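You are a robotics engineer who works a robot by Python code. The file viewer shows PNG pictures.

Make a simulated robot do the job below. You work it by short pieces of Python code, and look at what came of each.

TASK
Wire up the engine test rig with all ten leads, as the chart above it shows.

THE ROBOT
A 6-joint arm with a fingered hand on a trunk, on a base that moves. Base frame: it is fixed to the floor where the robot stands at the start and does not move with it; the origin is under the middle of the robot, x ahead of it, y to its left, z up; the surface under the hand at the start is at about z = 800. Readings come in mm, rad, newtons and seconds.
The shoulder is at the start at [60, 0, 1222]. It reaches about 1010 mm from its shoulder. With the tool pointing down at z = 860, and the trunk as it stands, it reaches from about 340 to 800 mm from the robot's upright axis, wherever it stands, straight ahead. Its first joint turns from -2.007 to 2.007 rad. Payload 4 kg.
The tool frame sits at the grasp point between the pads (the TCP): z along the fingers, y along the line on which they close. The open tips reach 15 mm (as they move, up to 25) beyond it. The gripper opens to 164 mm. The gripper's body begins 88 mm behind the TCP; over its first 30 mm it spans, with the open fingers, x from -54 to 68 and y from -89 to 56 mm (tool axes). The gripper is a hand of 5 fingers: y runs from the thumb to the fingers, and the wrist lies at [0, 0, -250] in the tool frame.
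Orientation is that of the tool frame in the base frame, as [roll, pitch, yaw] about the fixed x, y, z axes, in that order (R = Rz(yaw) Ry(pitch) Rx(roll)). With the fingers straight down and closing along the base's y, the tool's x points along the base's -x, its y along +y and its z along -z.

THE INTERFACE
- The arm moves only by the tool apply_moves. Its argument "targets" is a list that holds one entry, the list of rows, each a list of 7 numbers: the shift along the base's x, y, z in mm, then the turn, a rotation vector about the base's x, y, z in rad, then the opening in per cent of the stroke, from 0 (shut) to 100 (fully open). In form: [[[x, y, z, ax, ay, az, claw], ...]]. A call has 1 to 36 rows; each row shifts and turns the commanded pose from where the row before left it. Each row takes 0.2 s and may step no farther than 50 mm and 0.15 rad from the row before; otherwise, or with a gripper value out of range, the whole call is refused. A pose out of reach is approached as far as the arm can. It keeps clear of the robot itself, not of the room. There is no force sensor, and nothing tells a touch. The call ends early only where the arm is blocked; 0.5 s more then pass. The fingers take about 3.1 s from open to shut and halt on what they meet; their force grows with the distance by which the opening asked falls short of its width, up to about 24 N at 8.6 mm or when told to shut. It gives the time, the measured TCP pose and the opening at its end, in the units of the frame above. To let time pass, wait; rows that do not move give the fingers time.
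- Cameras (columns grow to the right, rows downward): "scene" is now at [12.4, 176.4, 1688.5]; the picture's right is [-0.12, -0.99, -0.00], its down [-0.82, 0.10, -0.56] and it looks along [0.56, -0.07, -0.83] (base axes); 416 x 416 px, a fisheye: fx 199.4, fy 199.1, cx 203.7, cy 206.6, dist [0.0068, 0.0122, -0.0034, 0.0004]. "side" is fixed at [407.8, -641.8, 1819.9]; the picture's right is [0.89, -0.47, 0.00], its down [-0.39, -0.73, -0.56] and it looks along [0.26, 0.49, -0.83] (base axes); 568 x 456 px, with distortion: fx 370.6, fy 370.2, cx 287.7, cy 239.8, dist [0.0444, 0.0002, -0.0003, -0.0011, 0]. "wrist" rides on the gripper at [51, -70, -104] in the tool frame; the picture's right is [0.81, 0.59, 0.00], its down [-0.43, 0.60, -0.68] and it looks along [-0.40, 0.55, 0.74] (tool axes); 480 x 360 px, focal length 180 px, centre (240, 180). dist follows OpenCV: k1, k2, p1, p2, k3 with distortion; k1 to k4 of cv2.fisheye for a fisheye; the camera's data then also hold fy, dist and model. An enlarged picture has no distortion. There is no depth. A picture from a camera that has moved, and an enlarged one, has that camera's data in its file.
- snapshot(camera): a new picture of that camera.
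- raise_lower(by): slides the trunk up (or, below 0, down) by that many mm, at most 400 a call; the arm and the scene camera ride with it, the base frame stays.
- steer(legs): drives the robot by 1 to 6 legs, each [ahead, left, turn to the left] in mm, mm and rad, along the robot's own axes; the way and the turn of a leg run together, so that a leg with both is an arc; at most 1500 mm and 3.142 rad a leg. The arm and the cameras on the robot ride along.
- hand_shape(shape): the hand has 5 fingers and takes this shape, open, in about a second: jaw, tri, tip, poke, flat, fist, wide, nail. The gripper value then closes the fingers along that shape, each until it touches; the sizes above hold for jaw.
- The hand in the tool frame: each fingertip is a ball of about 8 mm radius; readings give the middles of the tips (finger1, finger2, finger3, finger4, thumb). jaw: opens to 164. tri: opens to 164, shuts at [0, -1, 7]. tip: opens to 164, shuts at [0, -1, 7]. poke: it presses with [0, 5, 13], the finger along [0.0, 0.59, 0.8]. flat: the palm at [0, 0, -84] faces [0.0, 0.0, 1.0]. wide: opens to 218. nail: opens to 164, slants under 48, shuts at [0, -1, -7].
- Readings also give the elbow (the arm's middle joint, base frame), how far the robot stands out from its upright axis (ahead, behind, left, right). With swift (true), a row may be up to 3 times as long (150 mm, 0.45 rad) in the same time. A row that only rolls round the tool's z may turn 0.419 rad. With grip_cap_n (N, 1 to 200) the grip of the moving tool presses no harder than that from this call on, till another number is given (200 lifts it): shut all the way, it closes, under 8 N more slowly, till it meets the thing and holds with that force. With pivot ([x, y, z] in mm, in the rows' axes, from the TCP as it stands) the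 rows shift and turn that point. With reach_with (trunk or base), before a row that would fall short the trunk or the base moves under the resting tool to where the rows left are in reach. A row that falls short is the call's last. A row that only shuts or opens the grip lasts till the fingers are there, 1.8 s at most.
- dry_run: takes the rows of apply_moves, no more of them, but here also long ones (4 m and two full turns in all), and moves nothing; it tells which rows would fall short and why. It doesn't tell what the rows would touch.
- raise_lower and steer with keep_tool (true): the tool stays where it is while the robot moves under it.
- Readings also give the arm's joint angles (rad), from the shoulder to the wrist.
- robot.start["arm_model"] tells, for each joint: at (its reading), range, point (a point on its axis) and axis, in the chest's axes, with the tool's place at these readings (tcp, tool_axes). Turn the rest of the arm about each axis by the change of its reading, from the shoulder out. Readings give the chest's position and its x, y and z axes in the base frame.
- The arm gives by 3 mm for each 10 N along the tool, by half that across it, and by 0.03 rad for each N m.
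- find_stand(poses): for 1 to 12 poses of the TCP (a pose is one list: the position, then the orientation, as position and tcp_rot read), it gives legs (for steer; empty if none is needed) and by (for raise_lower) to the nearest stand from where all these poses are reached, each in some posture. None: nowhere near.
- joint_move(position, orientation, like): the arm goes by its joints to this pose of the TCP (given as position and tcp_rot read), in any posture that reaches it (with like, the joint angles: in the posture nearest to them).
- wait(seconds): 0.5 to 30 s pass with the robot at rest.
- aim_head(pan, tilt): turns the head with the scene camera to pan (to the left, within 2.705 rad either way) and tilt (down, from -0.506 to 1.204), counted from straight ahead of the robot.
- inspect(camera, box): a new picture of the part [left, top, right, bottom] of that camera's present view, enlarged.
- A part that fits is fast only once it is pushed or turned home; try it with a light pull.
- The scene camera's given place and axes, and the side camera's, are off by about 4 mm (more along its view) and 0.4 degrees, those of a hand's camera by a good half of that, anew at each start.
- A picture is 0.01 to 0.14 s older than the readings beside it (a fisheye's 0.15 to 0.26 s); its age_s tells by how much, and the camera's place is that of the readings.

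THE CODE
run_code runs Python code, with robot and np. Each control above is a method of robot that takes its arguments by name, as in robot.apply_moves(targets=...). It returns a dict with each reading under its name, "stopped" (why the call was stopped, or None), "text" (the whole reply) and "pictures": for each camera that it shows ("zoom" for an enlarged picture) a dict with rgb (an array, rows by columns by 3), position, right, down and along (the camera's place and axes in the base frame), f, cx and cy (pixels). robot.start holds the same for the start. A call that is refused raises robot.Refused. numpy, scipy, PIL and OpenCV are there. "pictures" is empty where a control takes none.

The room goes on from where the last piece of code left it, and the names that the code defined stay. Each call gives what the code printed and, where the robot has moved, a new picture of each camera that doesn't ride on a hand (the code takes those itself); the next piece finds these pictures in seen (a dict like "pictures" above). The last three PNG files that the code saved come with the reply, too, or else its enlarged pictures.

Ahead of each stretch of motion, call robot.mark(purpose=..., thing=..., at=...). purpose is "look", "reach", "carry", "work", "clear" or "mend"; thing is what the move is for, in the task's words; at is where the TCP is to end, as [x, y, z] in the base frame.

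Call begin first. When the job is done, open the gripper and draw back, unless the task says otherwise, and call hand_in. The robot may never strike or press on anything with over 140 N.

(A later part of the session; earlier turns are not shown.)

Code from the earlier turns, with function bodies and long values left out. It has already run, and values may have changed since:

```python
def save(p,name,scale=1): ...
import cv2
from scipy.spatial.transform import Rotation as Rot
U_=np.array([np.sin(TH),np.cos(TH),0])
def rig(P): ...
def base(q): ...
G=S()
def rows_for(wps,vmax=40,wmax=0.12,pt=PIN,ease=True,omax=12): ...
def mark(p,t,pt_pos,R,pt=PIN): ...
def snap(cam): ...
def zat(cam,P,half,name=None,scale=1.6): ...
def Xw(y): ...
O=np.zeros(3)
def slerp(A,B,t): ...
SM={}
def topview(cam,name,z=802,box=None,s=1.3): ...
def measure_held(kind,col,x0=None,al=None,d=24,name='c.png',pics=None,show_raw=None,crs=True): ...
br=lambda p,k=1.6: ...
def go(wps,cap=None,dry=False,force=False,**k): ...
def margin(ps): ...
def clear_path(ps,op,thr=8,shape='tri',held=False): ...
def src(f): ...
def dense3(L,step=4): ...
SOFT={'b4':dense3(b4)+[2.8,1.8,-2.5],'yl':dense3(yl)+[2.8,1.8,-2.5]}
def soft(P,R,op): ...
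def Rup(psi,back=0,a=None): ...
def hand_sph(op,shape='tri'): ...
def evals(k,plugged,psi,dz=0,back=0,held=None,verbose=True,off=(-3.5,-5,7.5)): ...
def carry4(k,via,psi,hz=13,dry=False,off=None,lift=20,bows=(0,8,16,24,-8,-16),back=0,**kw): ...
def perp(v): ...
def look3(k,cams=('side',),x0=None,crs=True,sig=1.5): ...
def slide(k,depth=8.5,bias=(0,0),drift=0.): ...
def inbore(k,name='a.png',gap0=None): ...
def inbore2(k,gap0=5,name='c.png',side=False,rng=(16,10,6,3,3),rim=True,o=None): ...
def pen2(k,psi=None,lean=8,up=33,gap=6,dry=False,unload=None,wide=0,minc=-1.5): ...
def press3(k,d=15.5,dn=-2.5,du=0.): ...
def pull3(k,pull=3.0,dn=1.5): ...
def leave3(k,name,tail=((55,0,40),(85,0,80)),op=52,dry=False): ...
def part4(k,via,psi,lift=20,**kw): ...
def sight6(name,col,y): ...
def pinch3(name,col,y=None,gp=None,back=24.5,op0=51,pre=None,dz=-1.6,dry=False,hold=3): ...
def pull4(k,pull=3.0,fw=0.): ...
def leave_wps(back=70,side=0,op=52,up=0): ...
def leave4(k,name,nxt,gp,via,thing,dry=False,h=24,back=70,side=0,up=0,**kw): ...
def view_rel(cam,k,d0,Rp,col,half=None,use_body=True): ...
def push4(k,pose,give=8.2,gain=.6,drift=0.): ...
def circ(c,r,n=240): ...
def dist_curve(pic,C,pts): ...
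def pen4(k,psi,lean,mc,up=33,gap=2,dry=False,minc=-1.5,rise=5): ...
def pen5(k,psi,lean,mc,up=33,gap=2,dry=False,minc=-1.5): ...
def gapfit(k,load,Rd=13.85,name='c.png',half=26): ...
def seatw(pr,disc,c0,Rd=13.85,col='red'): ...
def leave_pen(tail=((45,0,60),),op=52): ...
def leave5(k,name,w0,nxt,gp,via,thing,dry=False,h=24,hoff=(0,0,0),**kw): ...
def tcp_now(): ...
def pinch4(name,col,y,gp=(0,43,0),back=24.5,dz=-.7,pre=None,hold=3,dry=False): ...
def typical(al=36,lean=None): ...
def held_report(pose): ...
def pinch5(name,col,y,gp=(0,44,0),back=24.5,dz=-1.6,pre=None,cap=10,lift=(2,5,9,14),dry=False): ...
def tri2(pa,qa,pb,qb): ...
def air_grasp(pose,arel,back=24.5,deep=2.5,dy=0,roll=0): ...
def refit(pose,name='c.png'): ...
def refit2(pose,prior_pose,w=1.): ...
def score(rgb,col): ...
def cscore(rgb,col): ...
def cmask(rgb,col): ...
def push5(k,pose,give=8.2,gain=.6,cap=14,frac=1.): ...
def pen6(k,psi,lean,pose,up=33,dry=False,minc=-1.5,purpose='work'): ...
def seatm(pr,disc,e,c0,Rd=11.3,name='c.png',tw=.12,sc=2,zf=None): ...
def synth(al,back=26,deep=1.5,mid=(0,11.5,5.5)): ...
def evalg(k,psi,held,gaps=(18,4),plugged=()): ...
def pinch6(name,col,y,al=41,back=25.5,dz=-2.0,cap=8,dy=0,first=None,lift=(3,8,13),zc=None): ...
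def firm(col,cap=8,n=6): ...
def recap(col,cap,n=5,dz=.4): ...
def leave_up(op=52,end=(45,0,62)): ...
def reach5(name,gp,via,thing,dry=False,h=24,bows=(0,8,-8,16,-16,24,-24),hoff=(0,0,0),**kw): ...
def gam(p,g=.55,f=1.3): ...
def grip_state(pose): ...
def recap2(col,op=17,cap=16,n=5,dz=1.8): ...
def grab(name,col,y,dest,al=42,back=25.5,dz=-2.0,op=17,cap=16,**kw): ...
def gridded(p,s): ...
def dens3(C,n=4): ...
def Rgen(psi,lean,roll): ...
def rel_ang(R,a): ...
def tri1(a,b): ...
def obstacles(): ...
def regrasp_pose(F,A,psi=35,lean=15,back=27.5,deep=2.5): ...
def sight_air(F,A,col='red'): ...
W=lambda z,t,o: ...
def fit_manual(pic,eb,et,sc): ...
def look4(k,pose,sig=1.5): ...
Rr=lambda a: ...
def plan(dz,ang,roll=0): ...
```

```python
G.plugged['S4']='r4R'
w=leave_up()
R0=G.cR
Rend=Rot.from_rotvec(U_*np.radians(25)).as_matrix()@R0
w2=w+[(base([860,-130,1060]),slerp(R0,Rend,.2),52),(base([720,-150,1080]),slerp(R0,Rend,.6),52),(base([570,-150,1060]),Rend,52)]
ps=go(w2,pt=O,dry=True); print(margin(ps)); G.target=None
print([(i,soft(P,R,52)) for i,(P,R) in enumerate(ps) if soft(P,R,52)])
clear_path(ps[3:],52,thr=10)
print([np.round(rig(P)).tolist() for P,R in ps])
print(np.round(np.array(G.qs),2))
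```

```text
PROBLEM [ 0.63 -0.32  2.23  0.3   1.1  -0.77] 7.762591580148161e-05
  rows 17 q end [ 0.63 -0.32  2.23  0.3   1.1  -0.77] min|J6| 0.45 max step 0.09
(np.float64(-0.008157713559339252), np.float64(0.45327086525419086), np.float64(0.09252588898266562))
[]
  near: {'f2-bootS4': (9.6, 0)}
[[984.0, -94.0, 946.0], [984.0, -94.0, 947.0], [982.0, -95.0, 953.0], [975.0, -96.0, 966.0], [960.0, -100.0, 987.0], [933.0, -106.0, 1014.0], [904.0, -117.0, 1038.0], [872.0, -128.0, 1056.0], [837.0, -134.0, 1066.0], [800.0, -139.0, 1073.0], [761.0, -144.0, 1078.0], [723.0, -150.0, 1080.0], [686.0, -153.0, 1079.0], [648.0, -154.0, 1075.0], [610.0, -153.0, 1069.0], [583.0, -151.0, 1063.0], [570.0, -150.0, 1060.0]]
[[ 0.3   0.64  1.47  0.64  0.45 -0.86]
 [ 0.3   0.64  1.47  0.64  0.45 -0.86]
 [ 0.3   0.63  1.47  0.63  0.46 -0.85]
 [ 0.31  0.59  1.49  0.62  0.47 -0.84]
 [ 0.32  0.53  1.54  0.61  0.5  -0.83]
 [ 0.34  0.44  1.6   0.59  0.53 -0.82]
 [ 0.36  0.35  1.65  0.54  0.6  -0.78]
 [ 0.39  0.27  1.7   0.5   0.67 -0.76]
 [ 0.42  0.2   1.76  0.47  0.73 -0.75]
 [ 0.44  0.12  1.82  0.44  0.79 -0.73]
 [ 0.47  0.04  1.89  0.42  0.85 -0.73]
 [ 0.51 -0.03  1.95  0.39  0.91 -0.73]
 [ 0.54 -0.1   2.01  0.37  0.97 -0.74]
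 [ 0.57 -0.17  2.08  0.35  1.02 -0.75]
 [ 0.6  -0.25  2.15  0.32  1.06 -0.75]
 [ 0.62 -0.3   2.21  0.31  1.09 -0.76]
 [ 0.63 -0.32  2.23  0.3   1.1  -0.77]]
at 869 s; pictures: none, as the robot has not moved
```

```python
w2=w+[(base([860,-130,1060]),slerp(R0,Rend,.2),56),(base([740,-150,1078]),slerp(R0,Rend,.6),80),(base([640,-160,1075]),slerp(R0,Rend,.9),110)]
ps=go(w2,pt=O,dry=True); print(margin(ps))
ops=[r[6]*1.64 for r in rows_for(w2,pt=O)[0]]
print([(i,soft(P,R,o)) for i,((P,R),o) in enumerate(zip(ps,ops)) if soft(P,R,o)])
m=clear_path(ps[3:],ops[3:],thr=10)
if not G.problem and m>0:
    mark('clear',G.thing,w2[-1][0],w2[-1][1],O); go(w2,pt=O,cap=200)
topview('side','t.png',900)
save(br(zat('side',base([900,50,930]),170),1.2),'s.png',1.5)
```

```text
rows 15 q end [ 0.58 -0.16  2.06  0.32  1.06 -0.73] min|J6| 0.45 max step 0.09
(np.float64(0.15391531854953397), np.float64(0.45326137888919854), np.float64(0.09360836242401399))
[]
  near: {'f2-bootS4': (5.4, 0), 'f3-bootS4': (7.5, 0)}
  rows 15 q end [ 0.58 -0.16  2.06  0.32  1.06 -0.73] min|J6| 0.45 max step 0.09
t 873.5 stopped None | tcp rig [ 638.54 -161.76 1076.2 ] meas-cmd [-1.46 -1.76  1.2 ] rot [1.4 5.4 2.5] w 109.3 q [ 0.59 -0.16  2.05  0.32  1.08 -0.74]
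   tips [[112.9, -35.8, -9.6], [36.5, 50.9, 6.7], [-37.5, 51.5, 7.0], [-112.8, -37.3, -10.5], [0.2, -63.6, 5.5]]
at 873 s; pictures: scene, side, t.png, s.png
```

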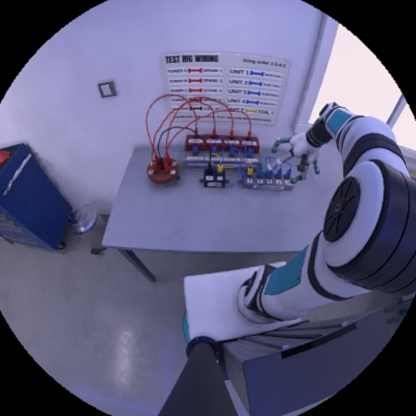

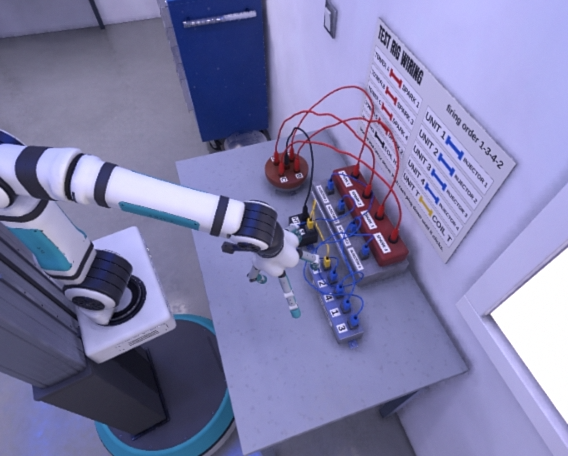

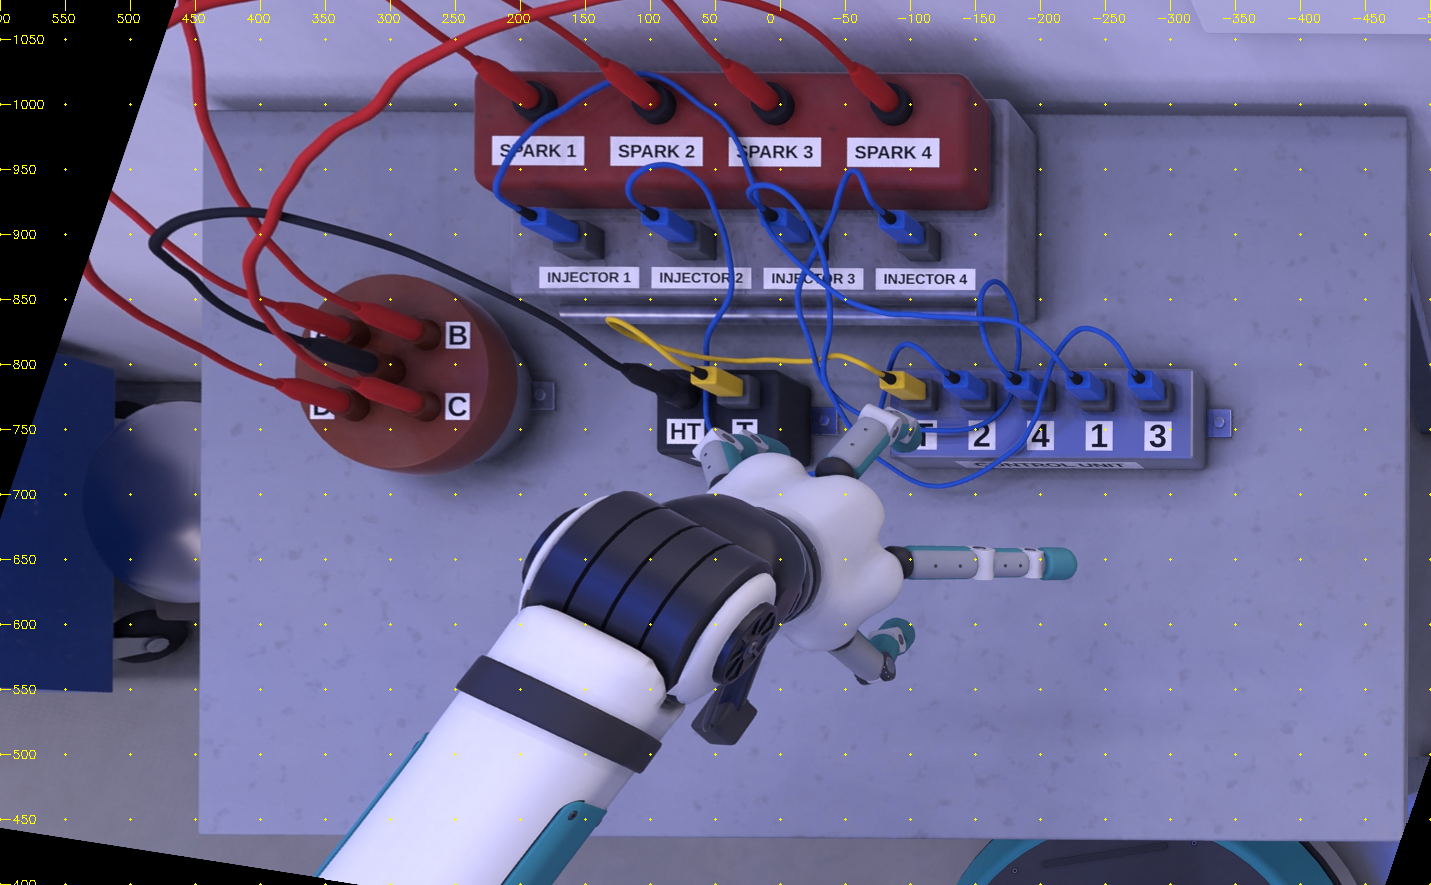

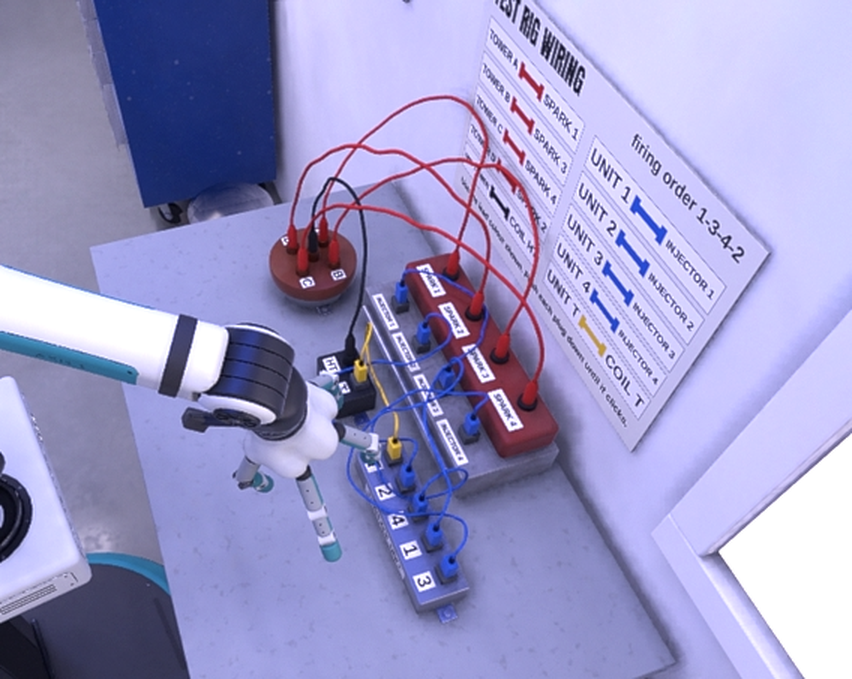

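```python
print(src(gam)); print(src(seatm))
def tile(keys,cam='side',half=13):
    ims=[]
    for k in keys:
        p=zat(cam,base(SM[k]+[0,0,14]),half); im=gam(p) if True else br(p,1.5)
        im=cv2.resize(np.ascontiguousarray(im),(380,380),interpolation=cv2.INTER_AREA); cv2.putText(im,k,(6,26),cv2.FONT_HERSHEY_SIMPLEX,.9,(255,255,0),2); ims.append(im)
    return ims
a=tile(['S1','S2','S3','S4','A','B','C','D']); save(np.vstack([np.hstack(a[:4]),np.hstack(a[4:])]),'a.png',1)
a=tile(['I1','I2','I3','I4','M','HT','CT','UT']); save(np.vstack([np.hstack(a[:4]),np.hstack(a[4:])]),'b.png',1)
a=tile(['U1','U2','U3','U4']); save(np.hstack(a),'c.png',1)
```

```text
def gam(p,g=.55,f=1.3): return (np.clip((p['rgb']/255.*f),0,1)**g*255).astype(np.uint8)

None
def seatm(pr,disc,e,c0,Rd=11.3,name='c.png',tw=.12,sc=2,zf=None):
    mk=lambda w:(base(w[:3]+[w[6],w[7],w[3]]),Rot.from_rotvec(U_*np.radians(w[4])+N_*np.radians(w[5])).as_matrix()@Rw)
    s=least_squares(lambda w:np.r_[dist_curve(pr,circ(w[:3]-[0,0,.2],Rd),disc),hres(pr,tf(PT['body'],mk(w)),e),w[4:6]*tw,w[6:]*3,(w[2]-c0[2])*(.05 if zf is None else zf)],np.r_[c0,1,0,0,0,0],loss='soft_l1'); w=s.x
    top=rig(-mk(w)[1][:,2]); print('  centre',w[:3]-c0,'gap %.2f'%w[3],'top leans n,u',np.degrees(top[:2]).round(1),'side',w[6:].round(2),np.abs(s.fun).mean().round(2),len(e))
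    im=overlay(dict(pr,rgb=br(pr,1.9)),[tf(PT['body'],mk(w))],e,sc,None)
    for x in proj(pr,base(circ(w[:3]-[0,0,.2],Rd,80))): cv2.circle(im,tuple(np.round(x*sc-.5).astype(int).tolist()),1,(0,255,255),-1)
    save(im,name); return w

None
at 873 s; pictures: a.png, b.png, c.png
```

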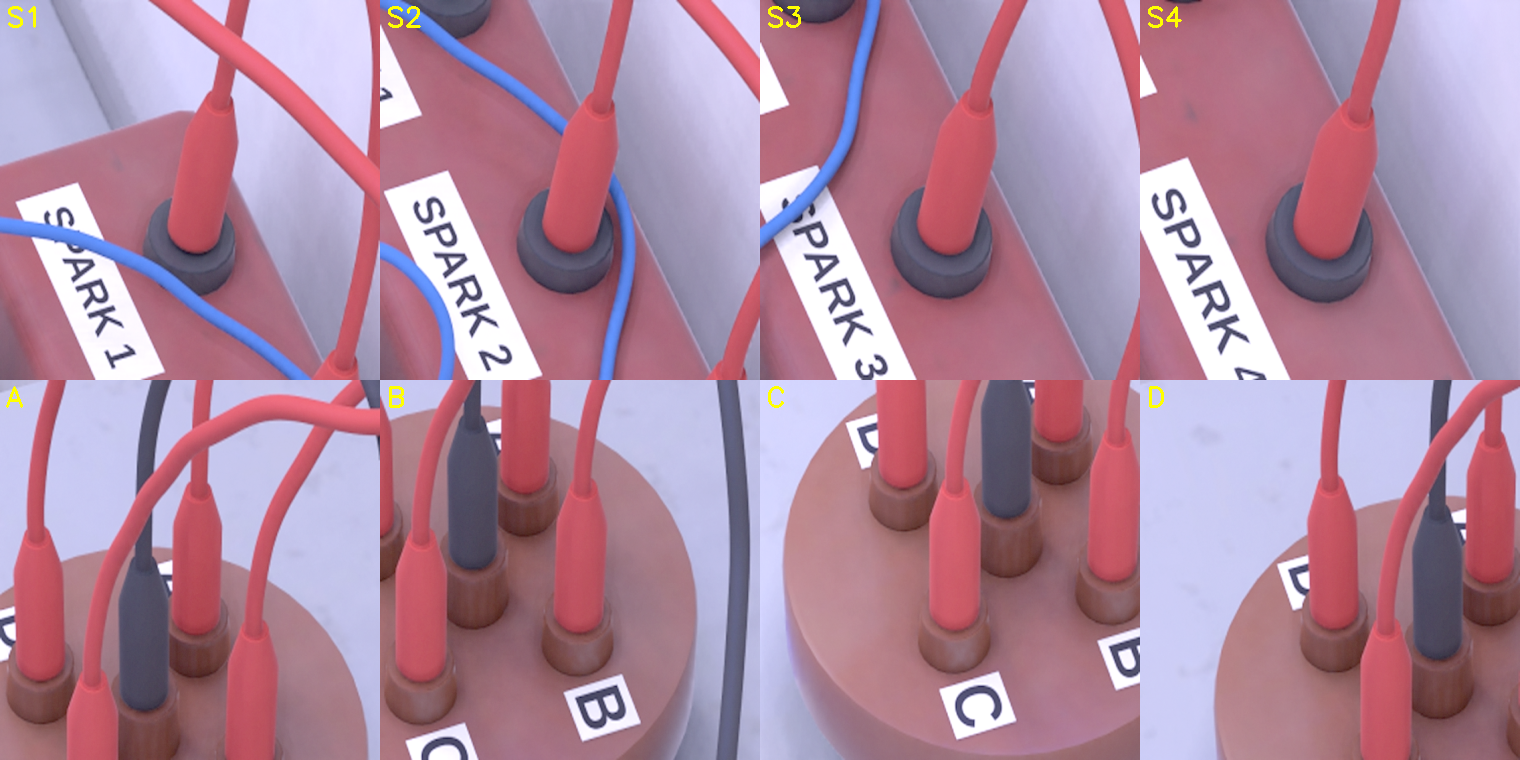

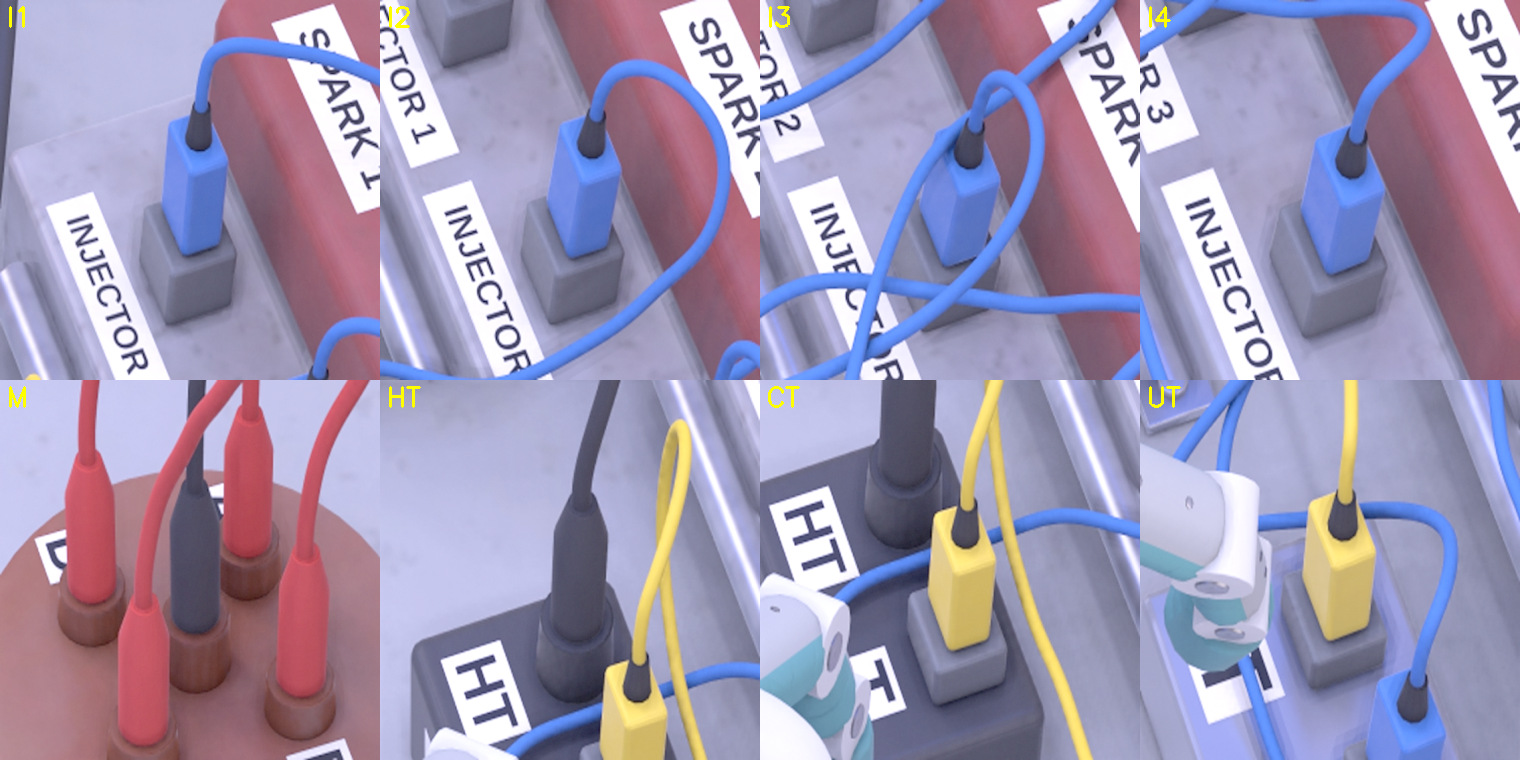

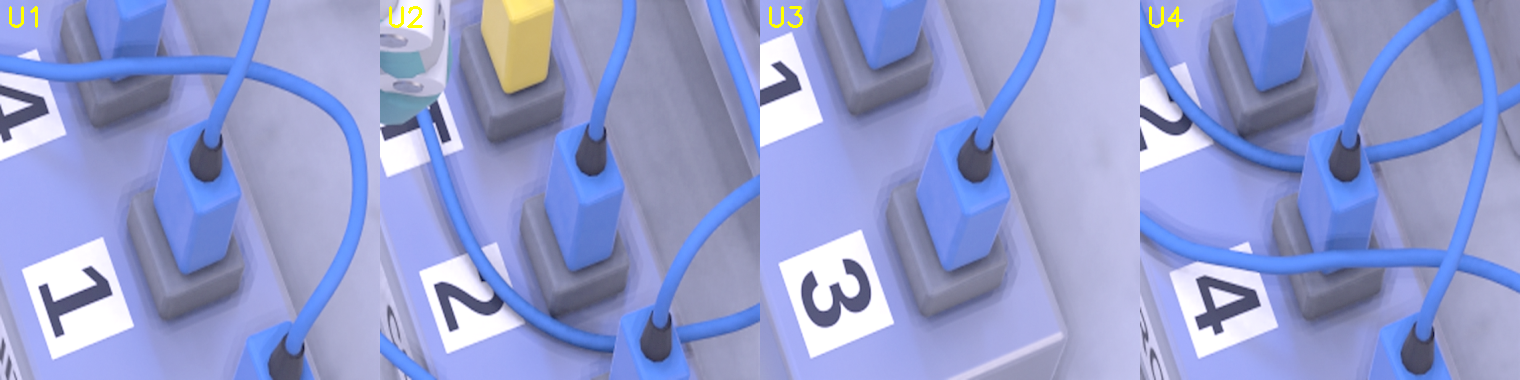

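```python
z=robot.inspect(camera='scene',box=[140,40,300,200])['pictures']['zoom']; save(br(z,1.15),'a.png',1.5)
z=robot.inspect(camera='side',box=[255,70,425,270])['pictures']['zoom']; save(br(z,1.15),'b.png',1.4)
z=robot.inspect(camera='side',box=[280,180,400,345])['pictures']['zoom']; save(br(z,1.25),'c.png',1.4)
print([(i,soft(G.P,G.R,109)) for i in [0]]); clear_path([(G.P,G.R)],109,thr=200)
```

```text
[(0, {})]
at 873 s; pictures: a.png, b.png, c.png
```

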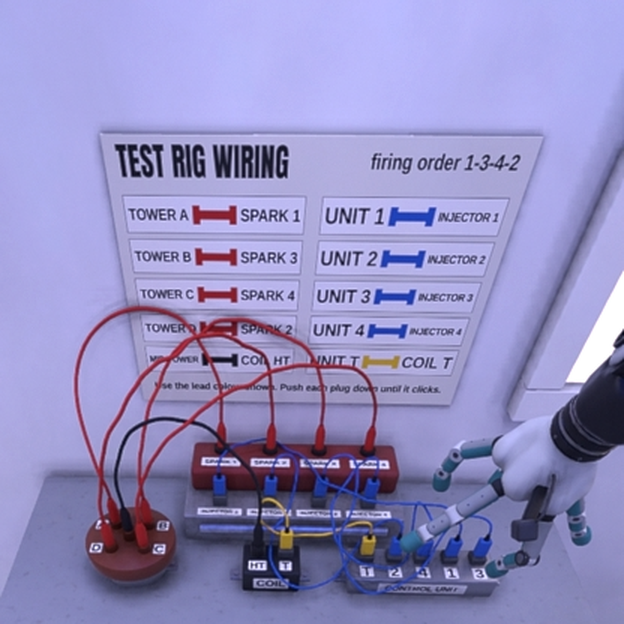

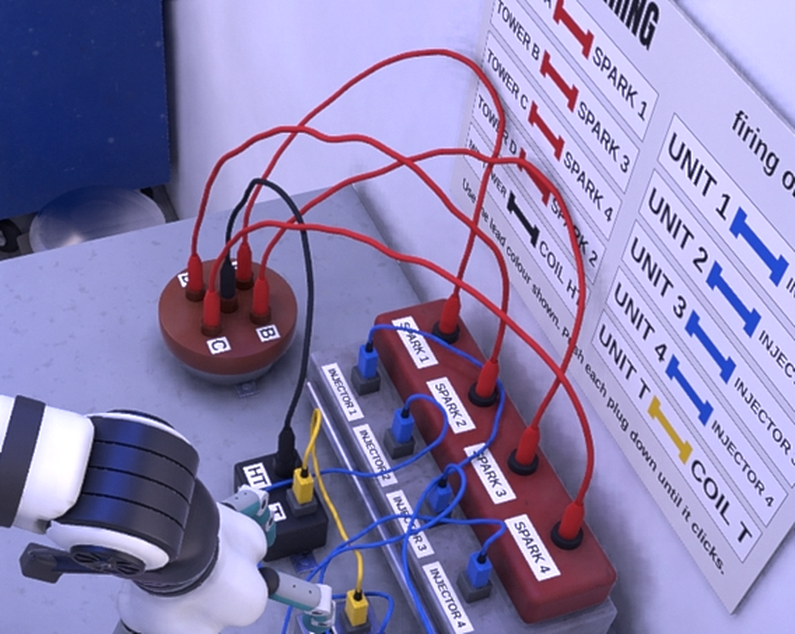

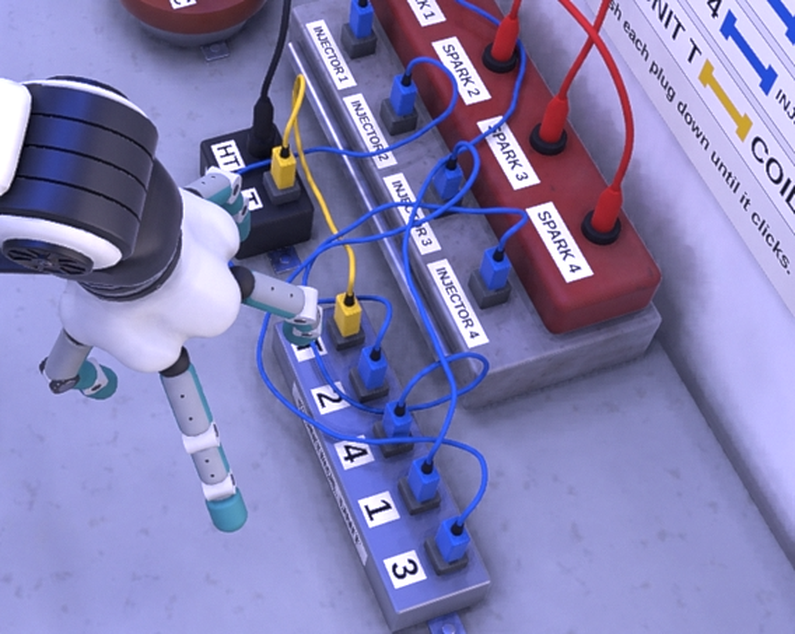

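```python
save(gam(zat('scene',base([800,-90,870]),34),.75,1.2),'a.png',1.5)
save(gam(zat('side',base([790,-50,880]),26),.75,1.2),'b.png',1.4)
save(br(snap('wrist'),1.2),'c.png',2)
```

```text
at 873 s; pictures: a.png, b.png, c.png
```

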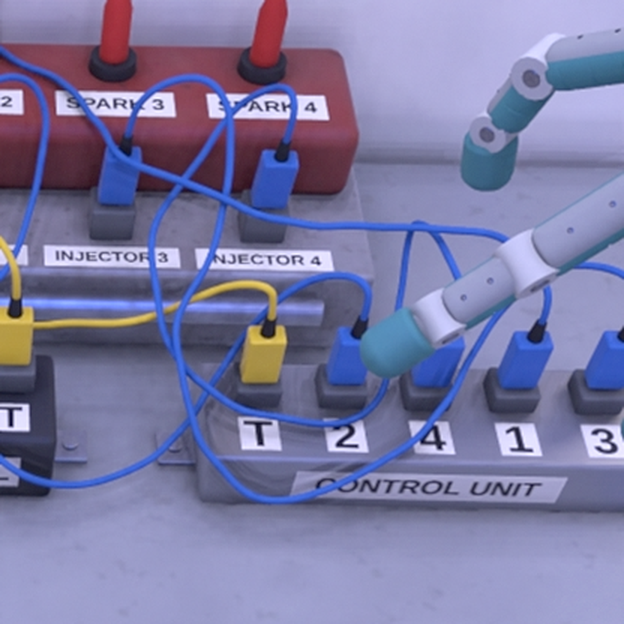

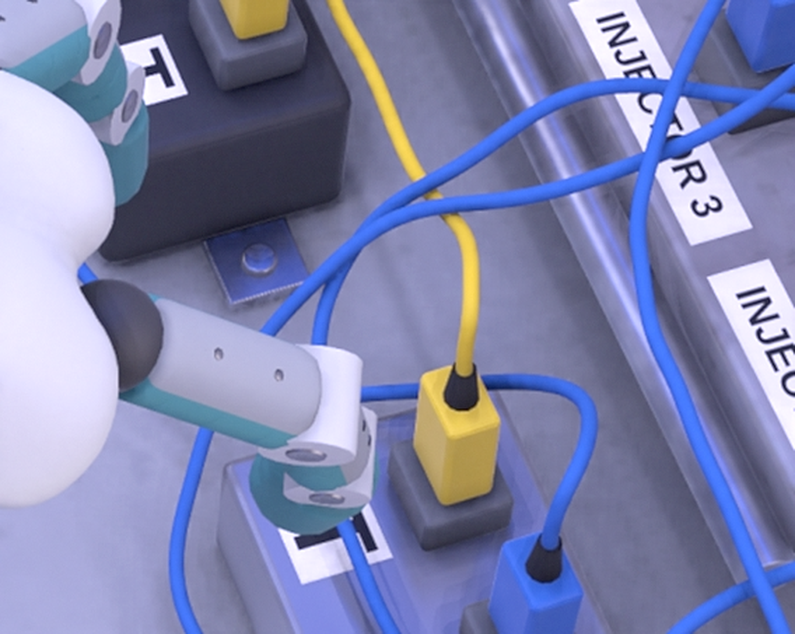

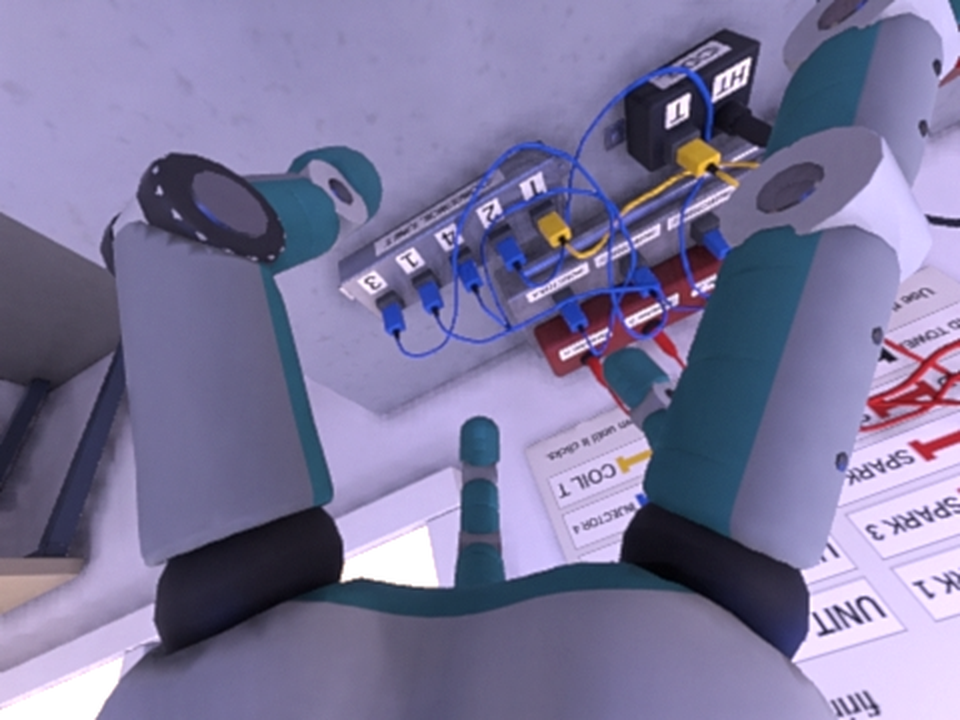

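Request:
hand_in()

```text
Handed in.
```

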